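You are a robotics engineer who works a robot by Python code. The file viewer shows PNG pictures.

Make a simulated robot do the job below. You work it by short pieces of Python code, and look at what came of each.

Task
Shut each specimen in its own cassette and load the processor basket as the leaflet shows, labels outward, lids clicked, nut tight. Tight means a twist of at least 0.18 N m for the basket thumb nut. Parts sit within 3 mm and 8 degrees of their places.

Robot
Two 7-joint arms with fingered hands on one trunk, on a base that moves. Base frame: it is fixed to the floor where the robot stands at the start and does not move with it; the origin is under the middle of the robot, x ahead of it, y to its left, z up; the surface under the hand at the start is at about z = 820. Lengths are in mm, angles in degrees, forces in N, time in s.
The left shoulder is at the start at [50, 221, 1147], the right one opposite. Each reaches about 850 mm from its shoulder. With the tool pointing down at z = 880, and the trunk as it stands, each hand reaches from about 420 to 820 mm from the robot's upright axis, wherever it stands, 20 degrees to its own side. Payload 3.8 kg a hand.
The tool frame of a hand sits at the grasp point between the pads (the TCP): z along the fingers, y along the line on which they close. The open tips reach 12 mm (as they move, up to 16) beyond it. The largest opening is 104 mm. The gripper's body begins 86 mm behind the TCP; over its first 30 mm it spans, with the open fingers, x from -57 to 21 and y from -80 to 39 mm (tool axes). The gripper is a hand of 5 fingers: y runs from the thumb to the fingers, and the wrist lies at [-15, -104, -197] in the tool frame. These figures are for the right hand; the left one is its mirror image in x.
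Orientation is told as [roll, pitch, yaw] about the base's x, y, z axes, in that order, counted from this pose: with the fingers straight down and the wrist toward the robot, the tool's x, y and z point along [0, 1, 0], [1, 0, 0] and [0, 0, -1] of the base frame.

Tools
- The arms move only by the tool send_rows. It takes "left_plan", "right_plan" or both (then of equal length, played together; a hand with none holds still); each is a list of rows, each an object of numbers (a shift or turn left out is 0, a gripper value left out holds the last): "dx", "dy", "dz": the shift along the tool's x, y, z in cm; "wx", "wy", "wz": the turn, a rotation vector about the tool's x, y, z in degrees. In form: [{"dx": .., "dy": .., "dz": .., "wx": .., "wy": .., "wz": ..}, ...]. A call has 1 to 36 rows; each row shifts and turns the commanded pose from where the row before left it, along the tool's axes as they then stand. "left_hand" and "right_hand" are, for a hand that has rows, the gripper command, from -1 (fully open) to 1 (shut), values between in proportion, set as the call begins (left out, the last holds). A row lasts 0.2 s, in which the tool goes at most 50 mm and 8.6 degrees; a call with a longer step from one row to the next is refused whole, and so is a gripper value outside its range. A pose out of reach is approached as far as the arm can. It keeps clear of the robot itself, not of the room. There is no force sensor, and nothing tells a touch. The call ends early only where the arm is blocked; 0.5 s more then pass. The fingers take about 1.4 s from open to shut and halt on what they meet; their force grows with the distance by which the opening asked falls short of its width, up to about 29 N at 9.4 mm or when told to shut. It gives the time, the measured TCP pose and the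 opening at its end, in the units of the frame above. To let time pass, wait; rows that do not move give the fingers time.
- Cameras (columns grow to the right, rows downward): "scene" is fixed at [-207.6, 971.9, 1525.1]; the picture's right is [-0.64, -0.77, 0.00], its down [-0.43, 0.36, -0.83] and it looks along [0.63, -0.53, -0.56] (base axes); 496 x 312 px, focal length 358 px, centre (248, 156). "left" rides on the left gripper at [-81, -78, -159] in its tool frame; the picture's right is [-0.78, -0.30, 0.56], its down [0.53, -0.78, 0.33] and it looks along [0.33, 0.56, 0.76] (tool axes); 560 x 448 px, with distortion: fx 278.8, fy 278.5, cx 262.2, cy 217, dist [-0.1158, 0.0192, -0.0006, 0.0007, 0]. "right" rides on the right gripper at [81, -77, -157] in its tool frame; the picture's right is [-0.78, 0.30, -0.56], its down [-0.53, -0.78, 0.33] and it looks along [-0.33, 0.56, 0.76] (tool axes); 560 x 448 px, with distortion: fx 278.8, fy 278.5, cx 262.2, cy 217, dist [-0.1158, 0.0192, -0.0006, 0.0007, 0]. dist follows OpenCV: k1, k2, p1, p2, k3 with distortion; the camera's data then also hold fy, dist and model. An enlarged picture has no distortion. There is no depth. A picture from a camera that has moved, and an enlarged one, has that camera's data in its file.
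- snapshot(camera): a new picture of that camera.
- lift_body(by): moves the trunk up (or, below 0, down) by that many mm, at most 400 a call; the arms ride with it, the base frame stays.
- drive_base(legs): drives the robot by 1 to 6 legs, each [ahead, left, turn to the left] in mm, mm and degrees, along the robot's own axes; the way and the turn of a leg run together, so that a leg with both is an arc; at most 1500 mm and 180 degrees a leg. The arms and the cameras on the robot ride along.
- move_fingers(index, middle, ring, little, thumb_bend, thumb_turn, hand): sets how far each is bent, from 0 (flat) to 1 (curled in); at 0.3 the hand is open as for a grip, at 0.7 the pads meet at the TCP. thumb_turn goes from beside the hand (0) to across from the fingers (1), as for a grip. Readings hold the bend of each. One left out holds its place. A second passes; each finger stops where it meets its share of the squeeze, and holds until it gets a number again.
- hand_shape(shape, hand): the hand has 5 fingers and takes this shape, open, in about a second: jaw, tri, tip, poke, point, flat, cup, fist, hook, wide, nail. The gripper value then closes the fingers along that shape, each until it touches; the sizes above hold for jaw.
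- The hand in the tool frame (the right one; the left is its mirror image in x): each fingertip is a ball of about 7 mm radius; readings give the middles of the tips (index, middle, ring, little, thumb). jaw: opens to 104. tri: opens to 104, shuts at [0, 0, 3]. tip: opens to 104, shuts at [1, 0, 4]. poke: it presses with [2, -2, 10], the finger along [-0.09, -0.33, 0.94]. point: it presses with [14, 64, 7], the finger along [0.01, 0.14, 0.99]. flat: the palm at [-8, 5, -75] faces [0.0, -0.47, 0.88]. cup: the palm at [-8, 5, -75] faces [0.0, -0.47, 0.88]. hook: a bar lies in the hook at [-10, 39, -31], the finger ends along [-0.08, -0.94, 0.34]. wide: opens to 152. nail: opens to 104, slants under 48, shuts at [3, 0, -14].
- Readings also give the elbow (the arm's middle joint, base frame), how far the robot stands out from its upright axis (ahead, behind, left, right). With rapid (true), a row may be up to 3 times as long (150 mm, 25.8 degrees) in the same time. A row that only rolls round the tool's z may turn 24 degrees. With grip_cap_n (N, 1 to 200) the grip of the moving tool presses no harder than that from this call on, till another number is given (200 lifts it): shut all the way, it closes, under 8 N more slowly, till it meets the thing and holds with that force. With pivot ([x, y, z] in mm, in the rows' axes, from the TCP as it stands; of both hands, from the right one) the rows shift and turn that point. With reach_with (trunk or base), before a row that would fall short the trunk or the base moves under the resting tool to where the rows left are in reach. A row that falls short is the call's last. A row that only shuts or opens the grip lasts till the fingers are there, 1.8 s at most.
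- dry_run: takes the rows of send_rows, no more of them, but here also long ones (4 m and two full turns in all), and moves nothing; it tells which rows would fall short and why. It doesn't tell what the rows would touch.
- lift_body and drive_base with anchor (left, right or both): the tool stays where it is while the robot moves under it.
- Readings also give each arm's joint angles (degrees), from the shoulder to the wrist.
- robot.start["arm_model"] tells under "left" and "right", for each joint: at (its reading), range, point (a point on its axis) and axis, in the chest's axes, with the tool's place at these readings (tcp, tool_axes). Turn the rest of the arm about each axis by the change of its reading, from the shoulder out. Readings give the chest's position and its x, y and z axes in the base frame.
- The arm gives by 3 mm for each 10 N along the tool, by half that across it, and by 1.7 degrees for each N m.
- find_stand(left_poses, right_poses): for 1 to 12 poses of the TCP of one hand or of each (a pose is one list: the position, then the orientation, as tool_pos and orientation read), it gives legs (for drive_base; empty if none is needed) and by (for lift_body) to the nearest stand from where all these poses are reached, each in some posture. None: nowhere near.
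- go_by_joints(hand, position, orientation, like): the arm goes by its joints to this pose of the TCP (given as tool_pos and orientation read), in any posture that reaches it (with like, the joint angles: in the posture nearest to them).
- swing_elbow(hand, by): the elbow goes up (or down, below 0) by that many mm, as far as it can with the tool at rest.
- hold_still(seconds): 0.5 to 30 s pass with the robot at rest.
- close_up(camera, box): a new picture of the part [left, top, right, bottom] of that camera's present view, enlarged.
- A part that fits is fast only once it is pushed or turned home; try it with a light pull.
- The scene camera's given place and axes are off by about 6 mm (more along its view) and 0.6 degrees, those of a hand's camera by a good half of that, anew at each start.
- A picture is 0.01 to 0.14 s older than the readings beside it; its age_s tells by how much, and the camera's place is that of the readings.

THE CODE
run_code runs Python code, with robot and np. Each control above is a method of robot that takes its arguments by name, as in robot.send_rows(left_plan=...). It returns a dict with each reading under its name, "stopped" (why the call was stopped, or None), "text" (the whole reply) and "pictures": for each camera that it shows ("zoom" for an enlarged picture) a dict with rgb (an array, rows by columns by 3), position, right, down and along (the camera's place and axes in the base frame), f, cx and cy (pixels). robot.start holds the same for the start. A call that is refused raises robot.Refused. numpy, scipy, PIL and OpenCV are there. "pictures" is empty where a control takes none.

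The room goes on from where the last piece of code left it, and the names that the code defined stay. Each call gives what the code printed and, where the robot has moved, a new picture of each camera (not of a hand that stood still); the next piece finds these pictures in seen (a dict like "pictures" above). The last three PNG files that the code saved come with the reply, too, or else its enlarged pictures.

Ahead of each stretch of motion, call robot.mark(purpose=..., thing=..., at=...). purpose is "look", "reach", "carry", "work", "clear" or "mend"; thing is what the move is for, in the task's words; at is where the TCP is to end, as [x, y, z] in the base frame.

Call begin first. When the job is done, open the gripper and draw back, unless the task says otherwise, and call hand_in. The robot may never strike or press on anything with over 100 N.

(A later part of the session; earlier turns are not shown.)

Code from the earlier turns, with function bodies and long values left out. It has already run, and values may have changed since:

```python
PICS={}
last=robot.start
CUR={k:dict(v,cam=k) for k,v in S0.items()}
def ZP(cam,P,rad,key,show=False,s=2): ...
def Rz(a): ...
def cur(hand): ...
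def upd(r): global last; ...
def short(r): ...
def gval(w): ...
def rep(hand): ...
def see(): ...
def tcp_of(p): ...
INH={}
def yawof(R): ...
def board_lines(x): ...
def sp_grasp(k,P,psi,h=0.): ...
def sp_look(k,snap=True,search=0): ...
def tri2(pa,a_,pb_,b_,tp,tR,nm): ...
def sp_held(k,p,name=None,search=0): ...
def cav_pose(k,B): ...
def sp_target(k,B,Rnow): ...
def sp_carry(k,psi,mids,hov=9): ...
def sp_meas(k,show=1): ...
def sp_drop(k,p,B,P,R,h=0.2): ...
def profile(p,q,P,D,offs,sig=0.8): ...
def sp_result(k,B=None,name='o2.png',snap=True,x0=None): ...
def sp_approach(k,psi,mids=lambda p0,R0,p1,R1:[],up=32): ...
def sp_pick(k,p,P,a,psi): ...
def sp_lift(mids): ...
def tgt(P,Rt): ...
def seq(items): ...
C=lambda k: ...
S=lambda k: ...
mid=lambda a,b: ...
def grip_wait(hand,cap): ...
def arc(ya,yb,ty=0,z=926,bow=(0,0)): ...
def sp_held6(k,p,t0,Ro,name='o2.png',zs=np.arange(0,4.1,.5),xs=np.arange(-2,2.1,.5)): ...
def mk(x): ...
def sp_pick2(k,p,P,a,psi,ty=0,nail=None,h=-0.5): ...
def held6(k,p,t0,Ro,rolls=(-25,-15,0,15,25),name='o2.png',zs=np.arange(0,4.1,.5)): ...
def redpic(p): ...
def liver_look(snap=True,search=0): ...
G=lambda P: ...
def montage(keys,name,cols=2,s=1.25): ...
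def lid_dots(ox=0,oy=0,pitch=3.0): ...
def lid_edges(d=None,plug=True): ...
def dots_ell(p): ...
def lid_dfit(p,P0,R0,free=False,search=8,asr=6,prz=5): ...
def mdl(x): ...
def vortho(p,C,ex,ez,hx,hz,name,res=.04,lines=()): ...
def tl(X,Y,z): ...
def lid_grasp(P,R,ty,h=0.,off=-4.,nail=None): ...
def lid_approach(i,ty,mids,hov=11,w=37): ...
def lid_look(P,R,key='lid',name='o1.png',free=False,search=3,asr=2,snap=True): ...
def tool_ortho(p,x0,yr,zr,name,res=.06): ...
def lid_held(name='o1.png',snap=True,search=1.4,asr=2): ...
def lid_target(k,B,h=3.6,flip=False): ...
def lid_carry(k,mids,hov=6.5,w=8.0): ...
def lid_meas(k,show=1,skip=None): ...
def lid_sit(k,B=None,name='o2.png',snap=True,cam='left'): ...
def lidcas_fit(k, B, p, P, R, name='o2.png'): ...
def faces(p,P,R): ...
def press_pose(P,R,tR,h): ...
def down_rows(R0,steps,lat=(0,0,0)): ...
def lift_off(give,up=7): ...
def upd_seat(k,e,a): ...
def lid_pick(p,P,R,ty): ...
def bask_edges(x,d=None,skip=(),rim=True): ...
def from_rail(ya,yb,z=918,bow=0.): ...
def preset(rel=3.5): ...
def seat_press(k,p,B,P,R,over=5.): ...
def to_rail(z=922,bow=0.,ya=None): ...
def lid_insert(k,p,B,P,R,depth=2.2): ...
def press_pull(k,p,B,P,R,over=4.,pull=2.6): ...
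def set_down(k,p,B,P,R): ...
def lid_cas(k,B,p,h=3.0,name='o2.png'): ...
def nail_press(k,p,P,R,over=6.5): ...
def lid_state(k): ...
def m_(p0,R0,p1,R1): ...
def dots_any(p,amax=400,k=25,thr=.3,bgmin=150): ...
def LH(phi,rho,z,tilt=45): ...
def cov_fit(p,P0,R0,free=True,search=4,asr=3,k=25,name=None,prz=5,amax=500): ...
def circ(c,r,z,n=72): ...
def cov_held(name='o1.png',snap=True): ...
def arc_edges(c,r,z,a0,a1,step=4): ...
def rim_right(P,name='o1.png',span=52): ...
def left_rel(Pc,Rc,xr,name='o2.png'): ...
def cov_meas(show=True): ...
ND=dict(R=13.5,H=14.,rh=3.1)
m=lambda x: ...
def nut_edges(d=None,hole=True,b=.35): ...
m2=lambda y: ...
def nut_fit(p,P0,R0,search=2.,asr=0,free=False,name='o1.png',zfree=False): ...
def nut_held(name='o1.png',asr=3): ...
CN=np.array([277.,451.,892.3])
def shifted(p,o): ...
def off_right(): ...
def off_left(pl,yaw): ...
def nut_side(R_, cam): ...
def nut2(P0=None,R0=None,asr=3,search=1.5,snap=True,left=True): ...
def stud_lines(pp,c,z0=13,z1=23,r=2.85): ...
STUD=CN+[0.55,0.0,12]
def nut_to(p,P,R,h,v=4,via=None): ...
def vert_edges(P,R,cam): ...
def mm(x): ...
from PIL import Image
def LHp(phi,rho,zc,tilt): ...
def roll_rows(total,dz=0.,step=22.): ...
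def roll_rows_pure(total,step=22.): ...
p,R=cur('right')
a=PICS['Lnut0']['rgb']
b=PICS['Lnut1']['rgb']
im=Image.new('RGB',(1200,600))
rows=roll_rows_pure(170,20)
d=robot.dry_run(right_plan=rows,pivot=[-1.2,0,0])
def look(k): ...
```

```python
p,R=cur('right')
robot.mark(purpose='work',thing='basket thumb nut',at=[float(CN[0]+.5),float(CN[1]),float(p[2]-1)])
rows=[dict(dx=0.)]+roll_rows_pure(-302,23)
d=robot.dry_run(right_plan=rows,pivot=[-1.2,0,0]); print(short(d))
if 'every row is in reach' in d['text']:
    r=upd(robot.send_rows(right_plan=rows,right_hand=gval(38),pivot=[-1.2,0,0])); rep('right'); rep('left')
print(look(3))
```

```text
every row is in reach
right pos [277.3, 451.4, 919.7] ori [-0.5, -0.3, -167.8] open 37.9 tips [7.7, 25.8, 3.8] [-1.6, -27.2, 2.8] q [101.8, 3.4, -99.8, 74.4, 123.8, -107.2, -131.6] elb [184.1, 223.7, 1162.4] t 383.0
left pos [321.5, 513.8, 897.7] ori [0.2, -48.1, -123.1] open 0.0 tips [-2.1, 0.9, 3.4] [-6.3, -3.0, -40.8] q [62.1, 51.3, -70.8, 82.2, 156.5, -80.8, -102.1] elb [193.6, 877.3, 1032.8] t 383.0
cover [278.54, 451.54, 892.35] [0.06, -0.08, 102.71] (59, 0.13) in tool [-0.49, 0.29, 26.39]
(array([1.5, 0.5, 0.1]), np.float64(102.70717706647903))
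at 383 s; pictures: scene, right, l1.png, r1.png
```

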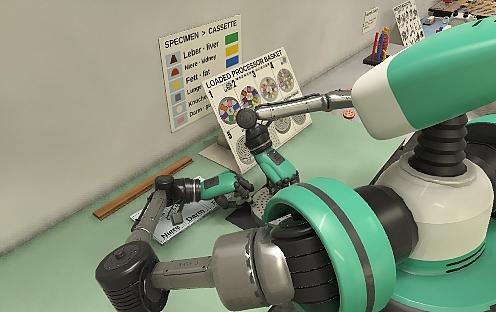

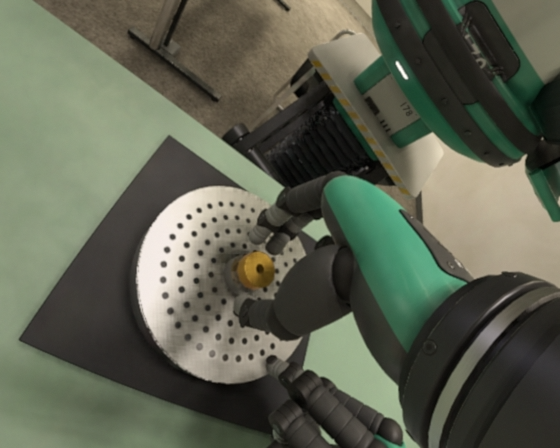

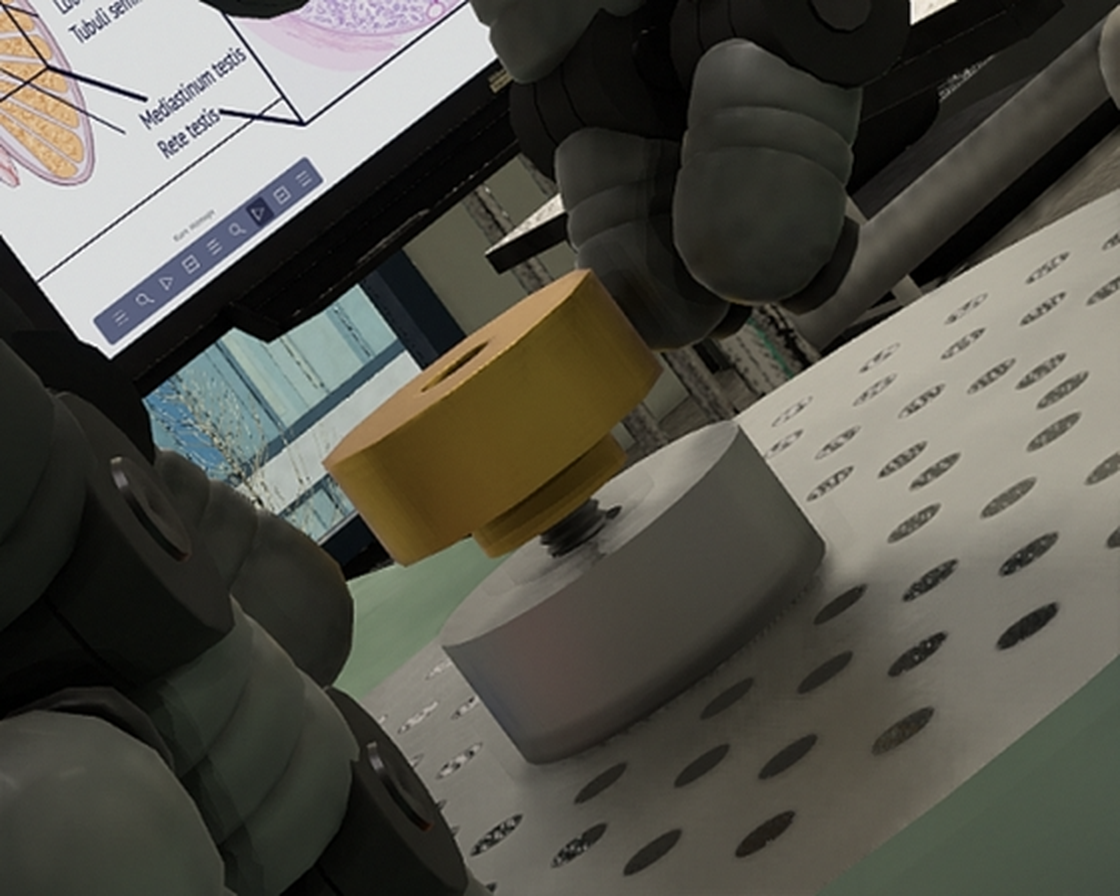

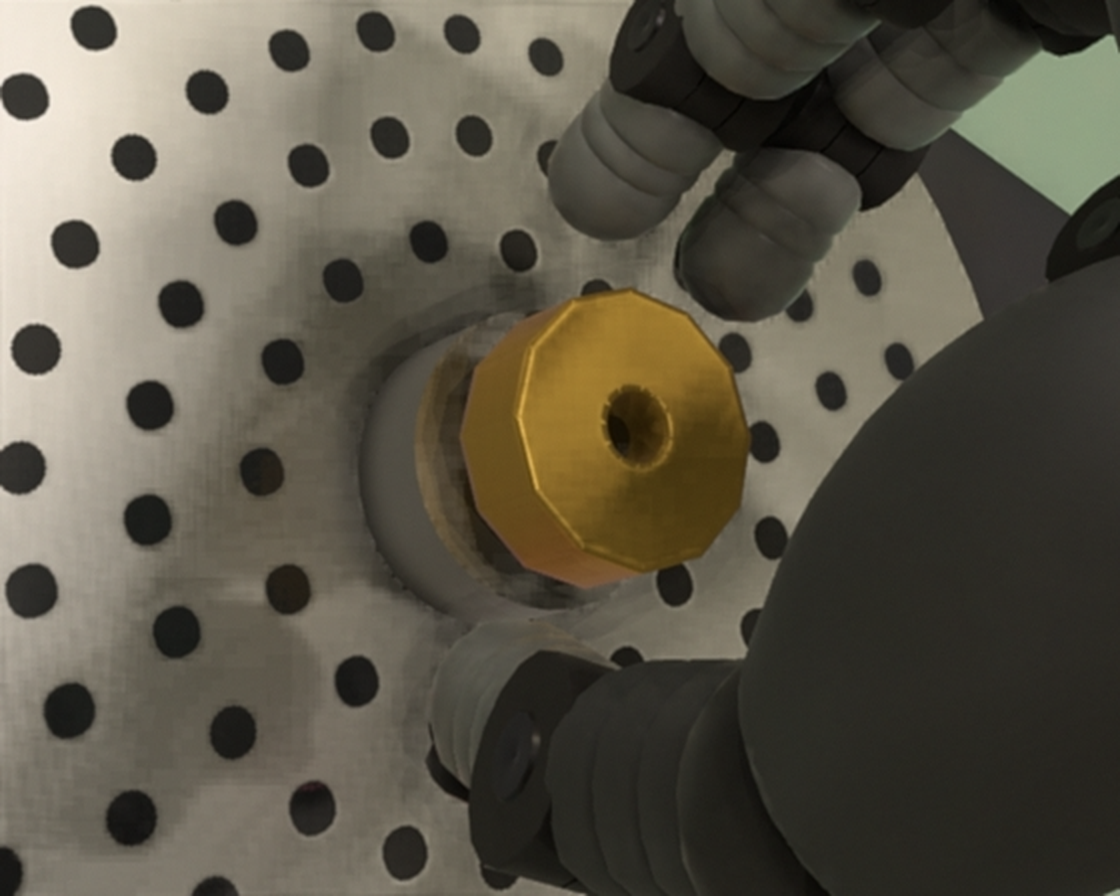

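```python
print(ND)
pr2,P,Rn=nut2(P0=STUD+[0,0,3.9+3.0],R0=Rz(-116.8-295),asr=15,search=1.5,snap=False)
def gapL(key):
    # collar foot above hub top from the left view, by brass mask along the stud's axis neighbourhood
    pl=PICS[key]; return pl
a=PICS['Lnut0']['rgb']; b=PICS['Lnut3']['rgb']
im=Image.new('RGB',(1200,600))
im.paste(Image.fromarray(a).crop((230,220,350,340)).resize((600,600),Image.LANCZOS),(0,0)); im.paste(Image.fromarray(b).crop((219,208,339,328)).resize((600,600),Image.LANCZOS),(600,0)); im.save('cmp.png')
```

```text
{'R': np.float64(13.497954421525785), 'H': np.float64(10.25518256308061), 'rh': np.float64(3.4610312859540153), 'cr': np.float64(6.894517003120324), 'ch': np.float64(3.9267833577843168)}
cover [278.54, 451.53, 892.35] [0.07, -0.08, 102.71] (60, 0.13) in tool [-0.49, 0.3, 26.39]
nut [277.56, 450.81, 911.2] [0.0, 0.0, -54.4] (233, 0.648068669527897) in tool [-0.36, -0.06, 7.48]
nut collar foot rel. to hub top [0.48, -0.16, 2.83] tilt [-0.0, 0.1] yaw -54.1 (325, 0.7169230769230769) in tool [-0.42, 0.01, 7.63] cover yaw 102.71
at 383 s; pictures: o1.png, o2.png, cmp.png
```

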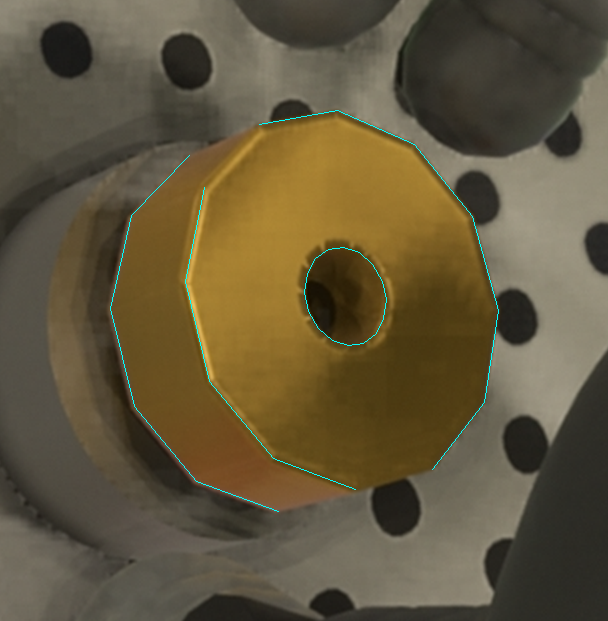

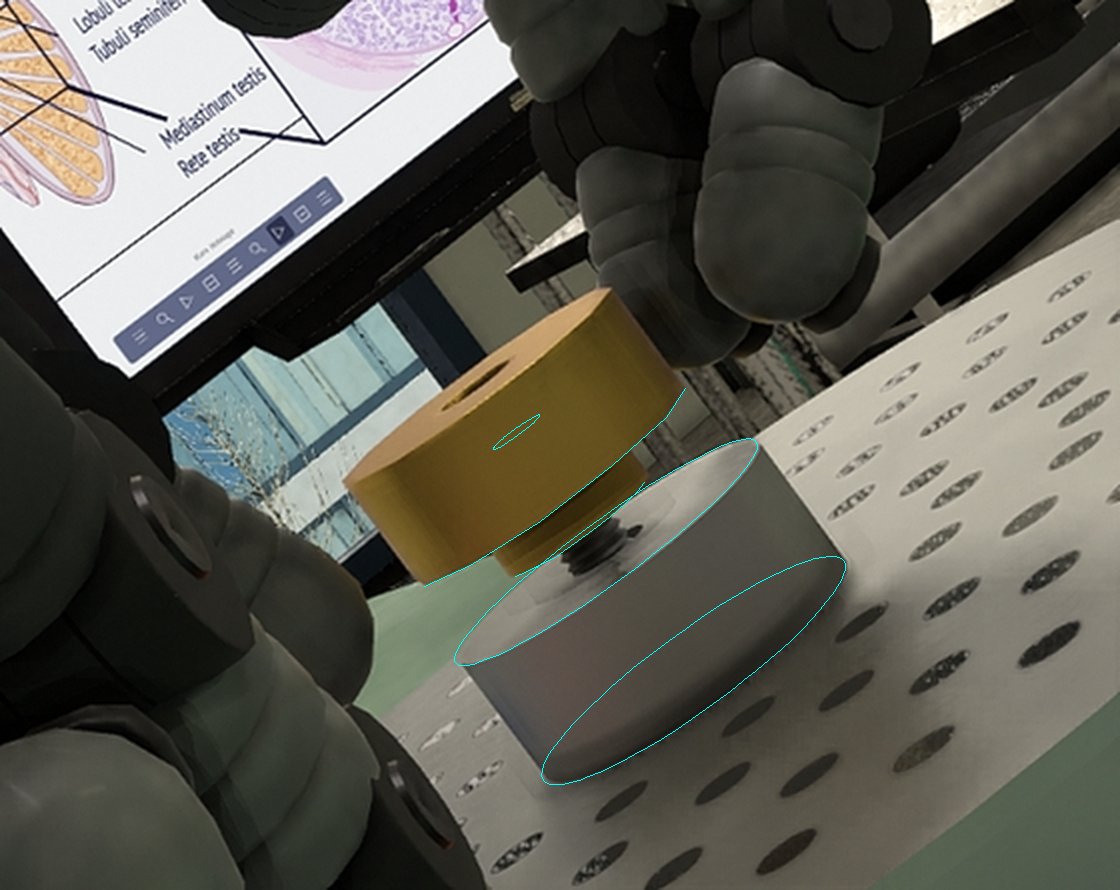

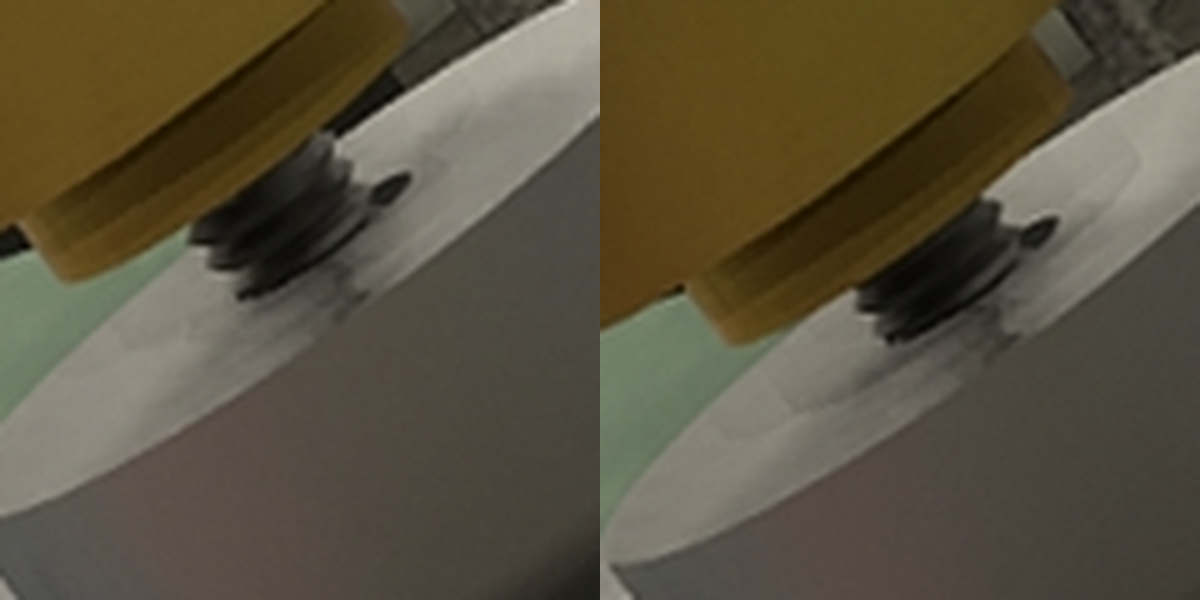

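```python
PV=[-1.2,0,0]
def stroke(total=300,dz=0.,cap=16,step=22):
    rows=[dict(dx=0.)]+roll_rows(total,dz,step) if dz else [dict(dx=0.)]+roll_rows_pure(total,step)
    d=robot.dry_run(right_plan=rows,pivot=PV)
    if 'every row is in reach' not in d['text']: raise RuntimeError(short(d))
    try: r=upd(robot.send_rows(right_plan=rows,right_hand=1.0,grip_cap_n=cap,pivot=PV))
    except robot.Refused as e:
        print('REFUSED',e); rows=[dict(dz=dz/10),dict(dx=0.)]+roll_rows_pure(total,step)
        r=upd(robot.send_rows(right_plan=rows,right_hand=1.0,grip_cap_n=cap,pivot=PV))
    rep('right'); rep('left')
def back(total=300):
    rows=[dict(dx=0.)]+roll_rows_pure(-total,23)
    d=robot.dry_run(right_plan=rows,pivot=PV)
    if 'every row is in reach' not in d['text']: raise RuntimeError(short(d))
    r=upd(robot.send_rows(right_plan=rows,right_hand=gval(38),pivot=PV)); rep('right'); rep('left')
robot.mark(purpose='work',thing='basket thumb nut',at=[float(CN[0]+.5),float(CN[1]),919.])
stroke(302)
print(look(4))
```

```text
right pos [278.1, 451.3, 917.0] ori [-0.1, 0.3, -110.1] open 18.1 tips [9.6, 16.2, 4.0] [1.0, -17.4, 3.7] q [132.4, -14.5, -127.7, 85.8, 131.0, -91.2, 172.9] elb [148.6, 320.6, 1289.3] t 388.0
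left pos [322.2, 514.4, 898.3] ori [0.2, -48.1, -123.1] open 0.0 tips [-2.0, 1.7, 3.6] [-6.3, -3.0, -40.8] q [62.0, 51.2, -70.9, 82.0, 156.5, -80.8, -102.2] elb [194.9, 875.7, 1033.8] t 388.0
cover [276.66, 453.14, 892.63] [0.15, -0.13, 102.39] (56, 0.13) in tool [-0.93, 0.58, 25.58]
(array([-0.3,  2.1,  0.3]), np.float64(102.39485620152767))
at 388 s; pictures: scene, right, l1.png, r1.png
```

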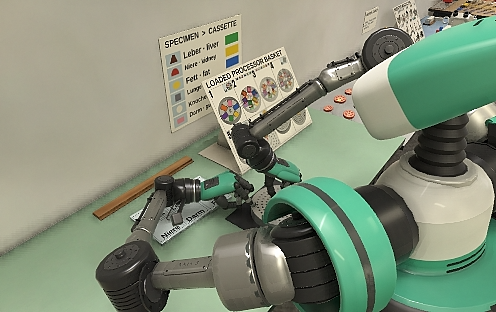

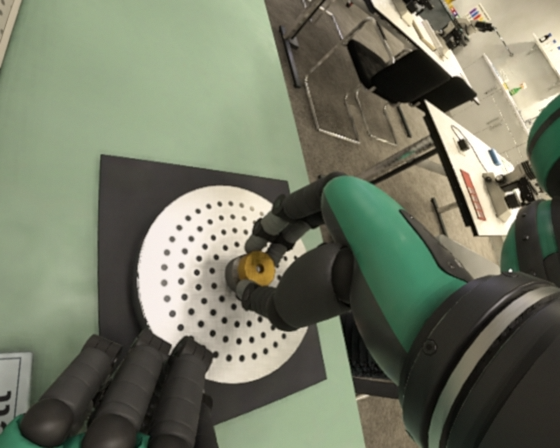

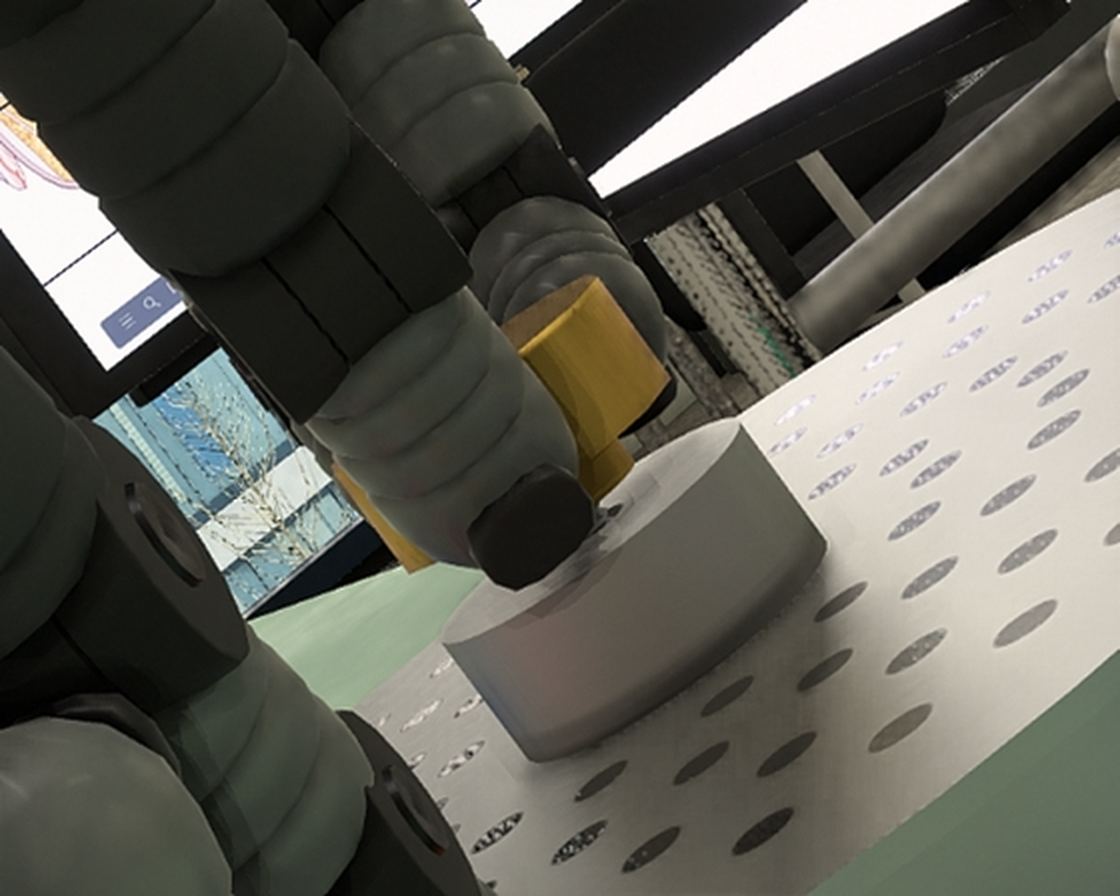

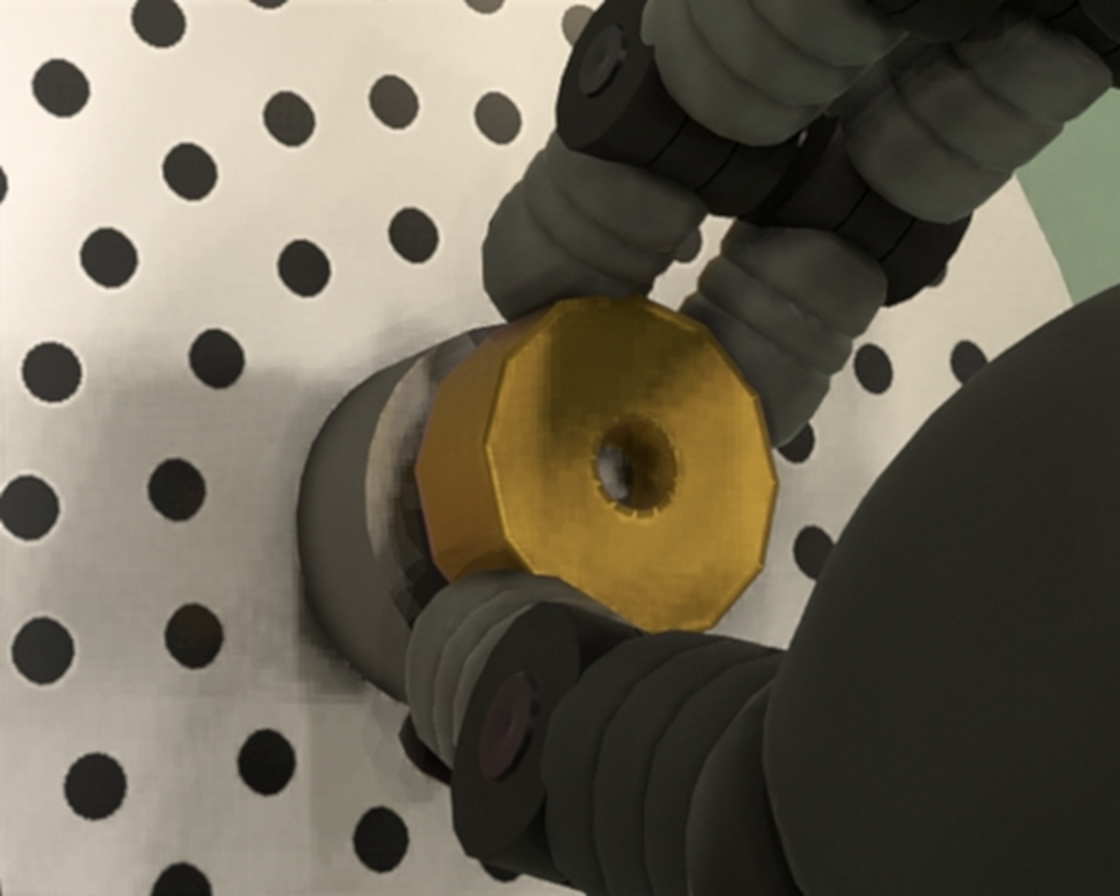

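```python
back(302)
see()
pr2,P,Rn=nut2(P0=STUD+[0,0,3.9+2.0],R0=Rz(-54.1-300),asr=15,search=1.5,snap=False)
```

```text
right pos [278.2, 451.1, 920.4] ori [-0.3, -0.1, -167.6] open 37.3 tips [8.9, 26.7, 3.7] [-0.1, -27.1, 2.7] q [101.7, 3.4, -99.8, 74.5, 123.4, -107.2, -131.7] elb [182.6, 226.0, 1161.2] t 393.0
left pos [321.2, 514.9, 897.3] ori [0.2, -48.1, -123.1] open 0.0 tips [-2.2, 2.8, 4.0] [-6.3, -3.0, -40.8] q [61.9, 51.1, -71.0, 82.0, 156.5, -80.8, -102.3] elb [194.9, 875.7, 1033.8] t 393.0
cover [277.91, 452.24, 892.39] [0.01, -0.12, 102.43] (58, 0.12) in tool [-1.47, 0.51, 26.51]
nut [277.41, 450.96, 910.2] [0.0, 0.0, 2.0] (233, 0.6652360515021459) in tool [-1.47, 0.21, 8.6]
nut collar foot rel. to hub top [0.42, -0.1, 2.02] tilt [0.2, 0.2] yaw 2.1 (328, 0.7286585365853658) in tool [-1.42, 0.2, 8.56] cover yaw 102.43
at 393 s; pictures: scene, right, o1.png, o2.png
```

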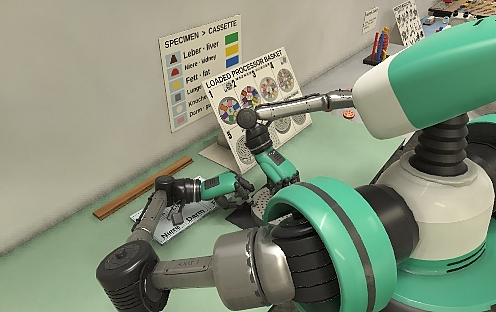

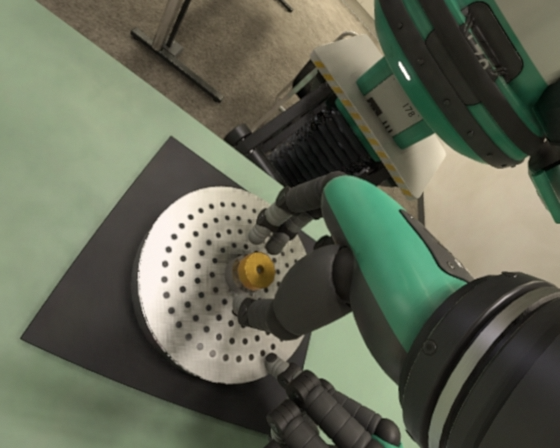

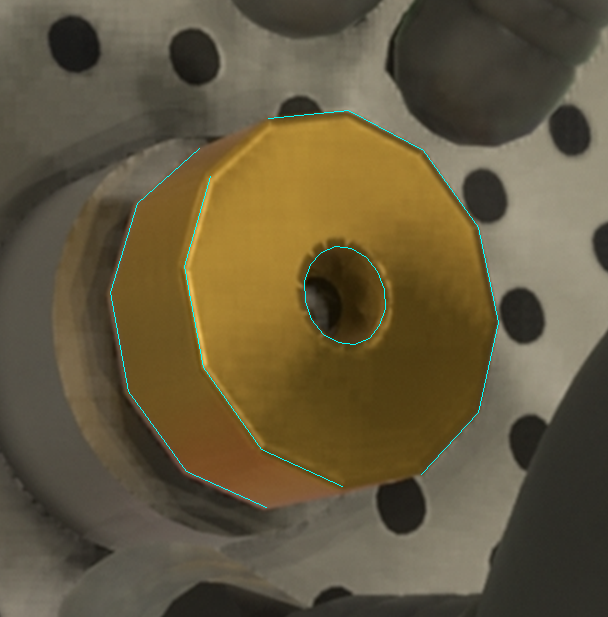

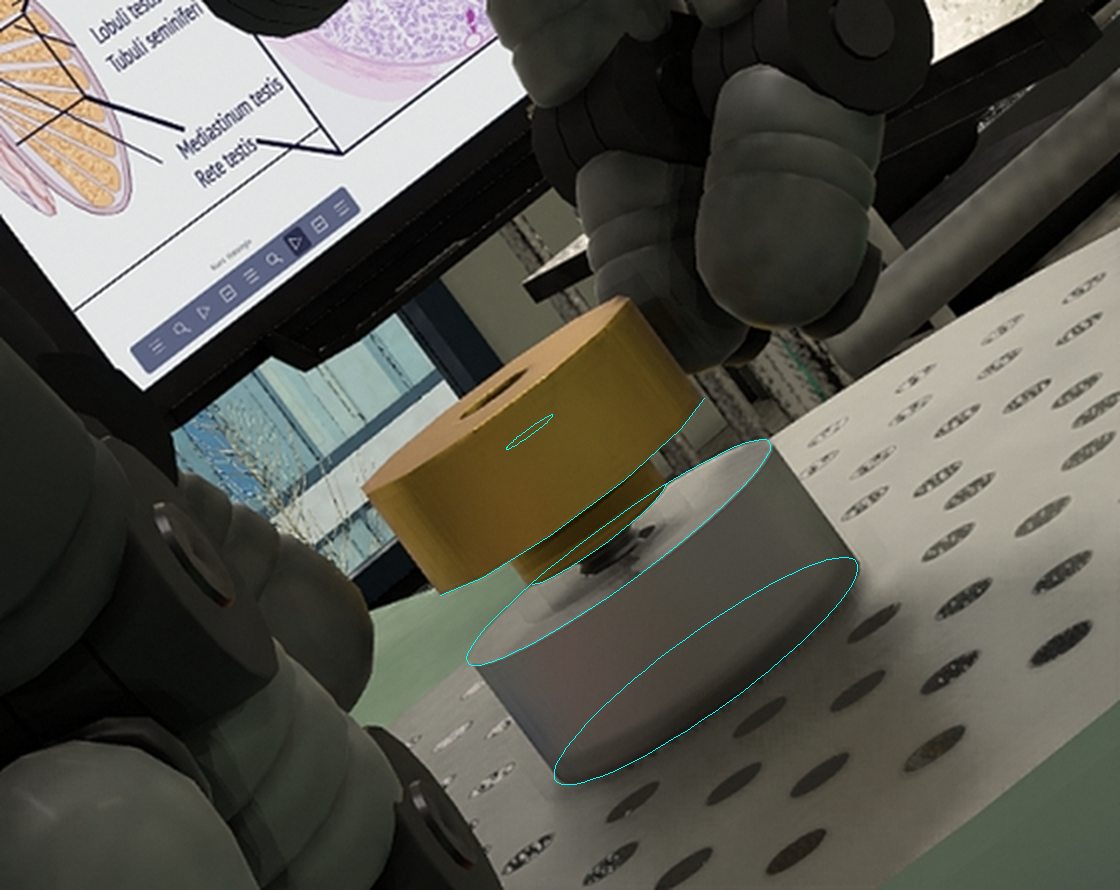

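```python
robot.mark(purpose='work',thing='basket thumb nut',at=[float(CN[0]+.5),float(CN[1]),918.])
stroke(302,dz=0.8)
print(look(5))
```

```text
right pos [278.6, 452.0, 917.8] ori [0.2, 0.6, -110.1] open 17.9 tips [7.7, 16.7, 4.6] [0.1, -16.8, 3.4] q [132.4, -14.4, -127.7, 86.1, 130.7, -90.9, 173.1] elb [147.1, 319.2, 1287.1] t 397.8
left pos [321.5, 514.2, 896.9] ori [0.2, -48.1, -123.1] open 0.0 tips [-2.2, 2.8, 4.0] [-6.3, -3.0, -40.8] q [62.3, 51.1, -71.6, 81.9, 156.8, -80.7, -102.6] elb [194.9, 875.4, 1036.1] t 397.8
cover [277.76, 451.17, 892.29] [0.13, -0.14, 102.43] (56, 0.14) in tool [-0.94, 0.37, 25.35]
(array([ 0.8,  0.2, -0. ]), np.float64(102.4291914203703))
at 398 s; pictures: scene, right, l1.png, r1.png
```

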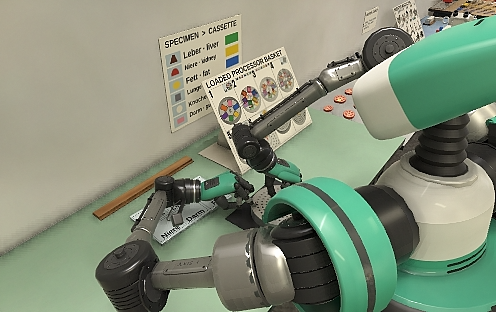

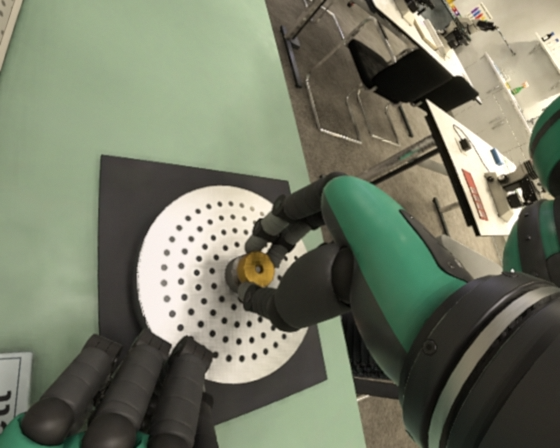

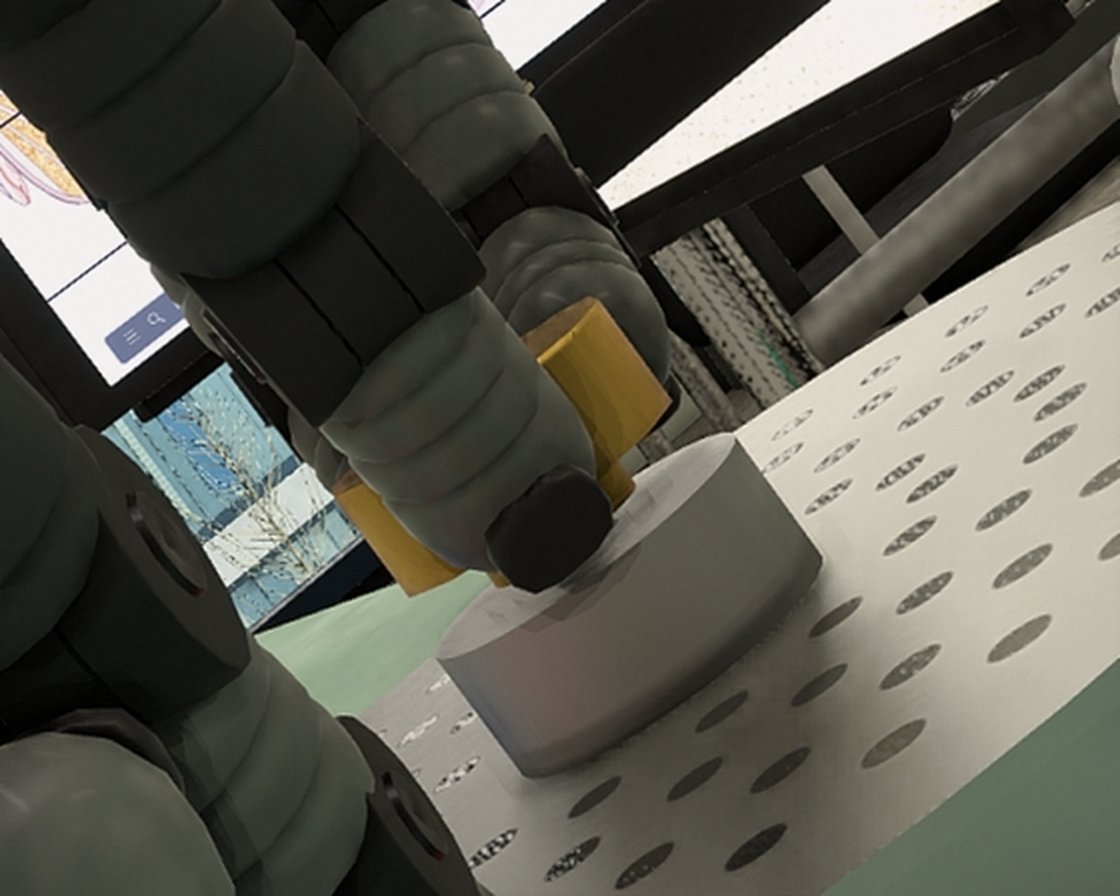

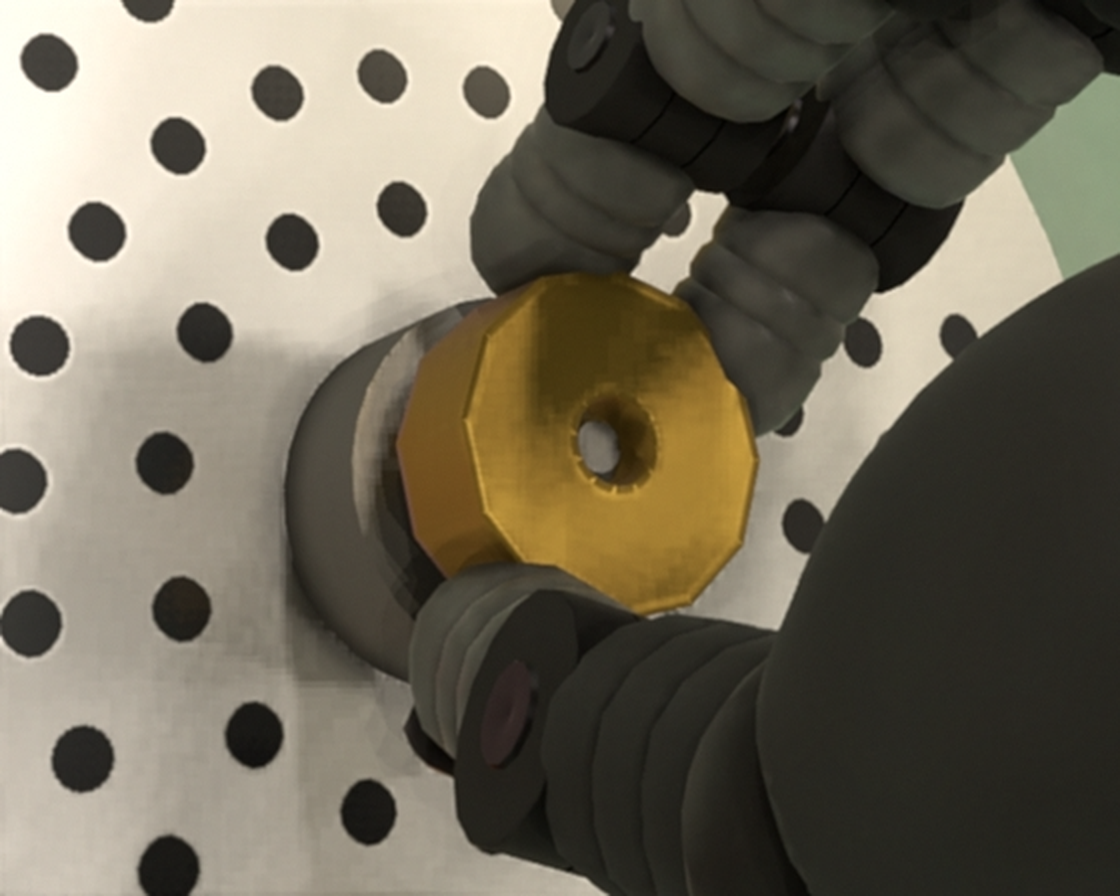

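```python
rows=[dict(dx=0.)]+roll_rows_pure(-302,23)
pL,RL=cur('left'); lrows=down_rows(RL,[0.5,0.5,0.5]); lrows+= [dict(dx=0.)]*(len(rows)-len(lrows))
d=robot.dry_run(right_plan=rows,left_plan=lrows,pivot=PV); print(short(d))
if 'every row is in reach' in d['text']:
    r=upd(robot.send_rows(right_plan=rows,left_plan=lrows,right_hand=gval(38),pivot=PV,grip_cap_n=200)); rep('right'); rep('left')
see()
pr2,P,Rn=nut2(P0=STUD+[0,0,3.9+1.2],R0=Rz(2.1-302),asr=15,search=1.5,snap=False)
```

```text
every row is in reach
right pos [278.3, 450.5, 917.5] ori [-0.6, -0.2, -168.0] open 38.7 tips [8.0, 25.4, 3.5] [-0.7, -27.2, 2.7] q [101.7, 3.4, -100.3, 74.3, 123.7, -106.7, -131.9] elb [180.6, 225.2, 1162.7] t 402.7
left pos [321.0, 512.6, 897.4] ori [0.2, -48.1, -123.1] open 0.0 tips [-2.2, 2.8, 4.0] [-6.3, -3.0, -40.8] q [57.8, 49.8, -65.0, 81.7, 152.9, -81.9, -100.2] elb [189.1, 873.6, 1022.2] t 402.7
cover [277.04, 451.09, 893.53] [0.06, -0.11, 102.5] (58, 0.12) in tool [-1.23, 0.74, 25.57]
nut [277.47, 450.9, 909.4] [0.0, 0.0, 61.1] (233, 0.6394849785407726) in tool [-1.18, 0.39, 8.46]
nut collar foot rel. to hub top [0.45, -0.17, 1.18] tilt [0.2, 0.3] yaw 61.2 (328, 0.7378048780487805) in tool [-1.14, 0.4, 8.46] cover yaw 102.5
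at 403 s; pictures: scene, right, o1.png, o2.png
```

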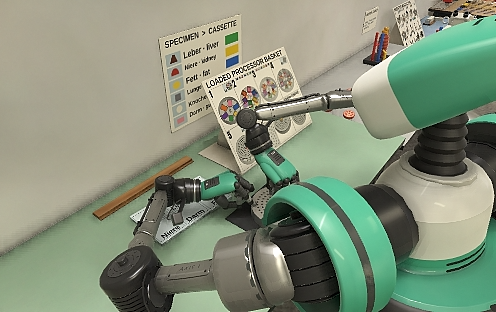

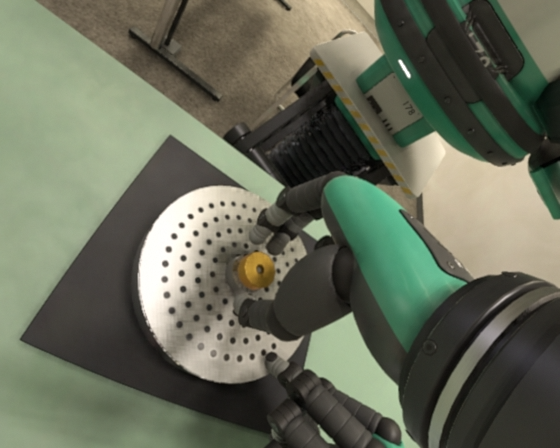

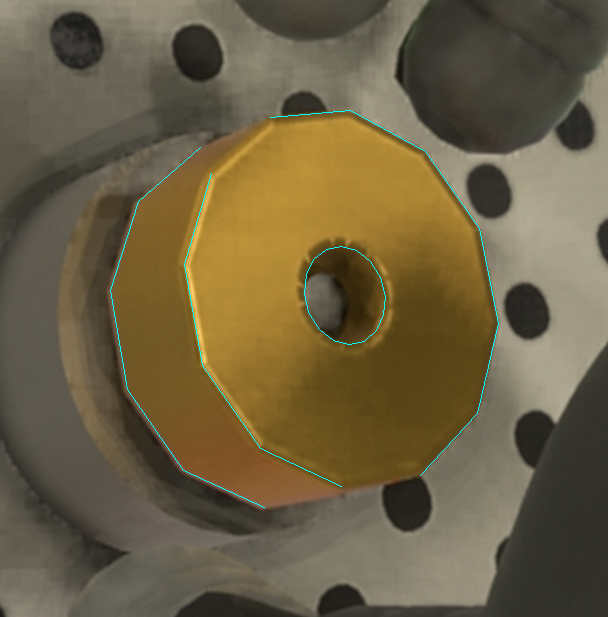

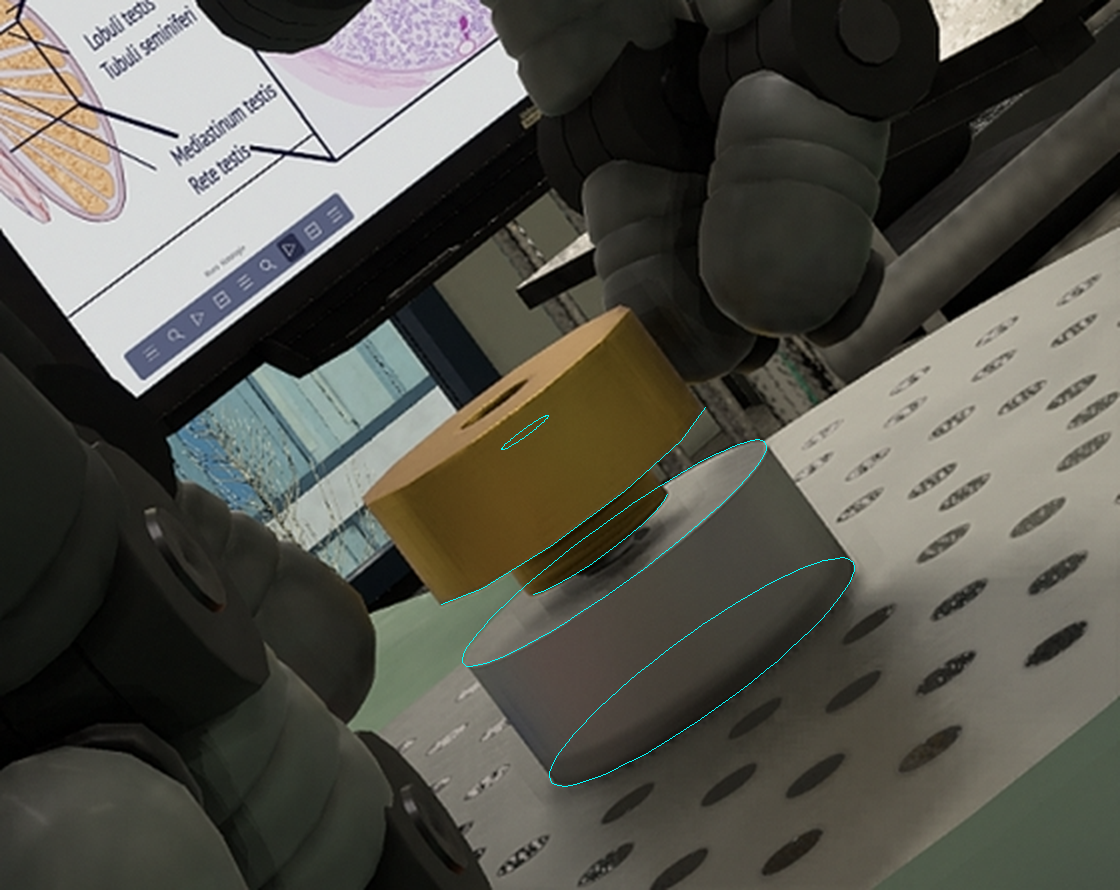

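```python
def nut_phase(name=None):
    # nut yaw (mod 30) and its place in the tool, right camera only
    oR,yaw=off_right(); tp,tR=tcp_of(CUR['right'])
    best=None
    pr=ZP('right',STUD+oR+[0,0,10],22,'nut_h'); pr2=shifted(pr,oR)
    P,R=nut_fit(pr2,STUD+[0,0,3.93+GAP],Rz(0),search=1.,asr=15,name=name)
    ty=last['right_orientation'][2]; ny=yawof(R)
    print('tool yaw',ty,'nut yaw mod 30',round(ny%30,1),'rel',round((ny-ty)%30,1),'cover yaw',round(yaw,2)); return ny%30,ty,yaw
GAP=1.18; nut_phase()
robot.mark(purpose='work',thing='basket thumb nut',at=[float(CN[0]+.5),float(CN[1]),917.])
stroke(230,dz=0.6)
GAP=0.55; look(6); nut_phase('o1.png')
```

```text
cover [277.05, 451.09, 893.53] [0.06, -0.1, 102.5] (58, 0.12) in tool [-1.23, 0.74, 25.57]
nut [277.43, 450.94, 909.41] [0.0, 0.0, 1.1] (233, 0.6738197424892703) in tool [-1.23, 0.42, 8.45]
tool yaw -168.0 nut yaw mod 30 1.1 rel 19.1 cover yaw 102.5
right pos [277.5, 453.1, 916.9] ori [0.5, 0.1, -37.6] open 17.7 tips [8.9, 12.9, 3.5] [-0.8, -17.1, 2.9] q [116.4, 9.3, -108.7, 117.4, 71.6, -92.9, 133.9] elb [164.8, 197.6, 1230.8] t 406.7
left pos [321.0, 512.6, 897.4] ori [0.2, -48.2, -123.1] open 0.0 tips [-2.2, 2.8, 4.0] [-6.3, -3.0, -40.8] q [57.8, 49.8, -65.0, 81.6, 152.9, -81.9, -100.2] elb [189.1, 873.6, 1022.2] t 406.7
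cover [276.26, 452.72, 891.72] [0.1, 0.17, 102.39] (59, 0.14) in tool [-2.35, -0.88, 24.33]
cover [276.26, 452.72, 891.72] [0.1, 0.17, 102.39] (59, 0.14) in tool [-2.35, -0.88, 24.33]
nut [277.74, 450.66, 908.78] [0.0, 0.0, -8.8] (187, 0.5882352941176471) in tool [-2.05, -0.04, 7.85]
tool yaw -37.6 nut yaw mod 30 21.2 rel 28.8 cover yaw 102.39
at 407 s; pictures: scene, right, l1.png, r1.png, o1.png
```

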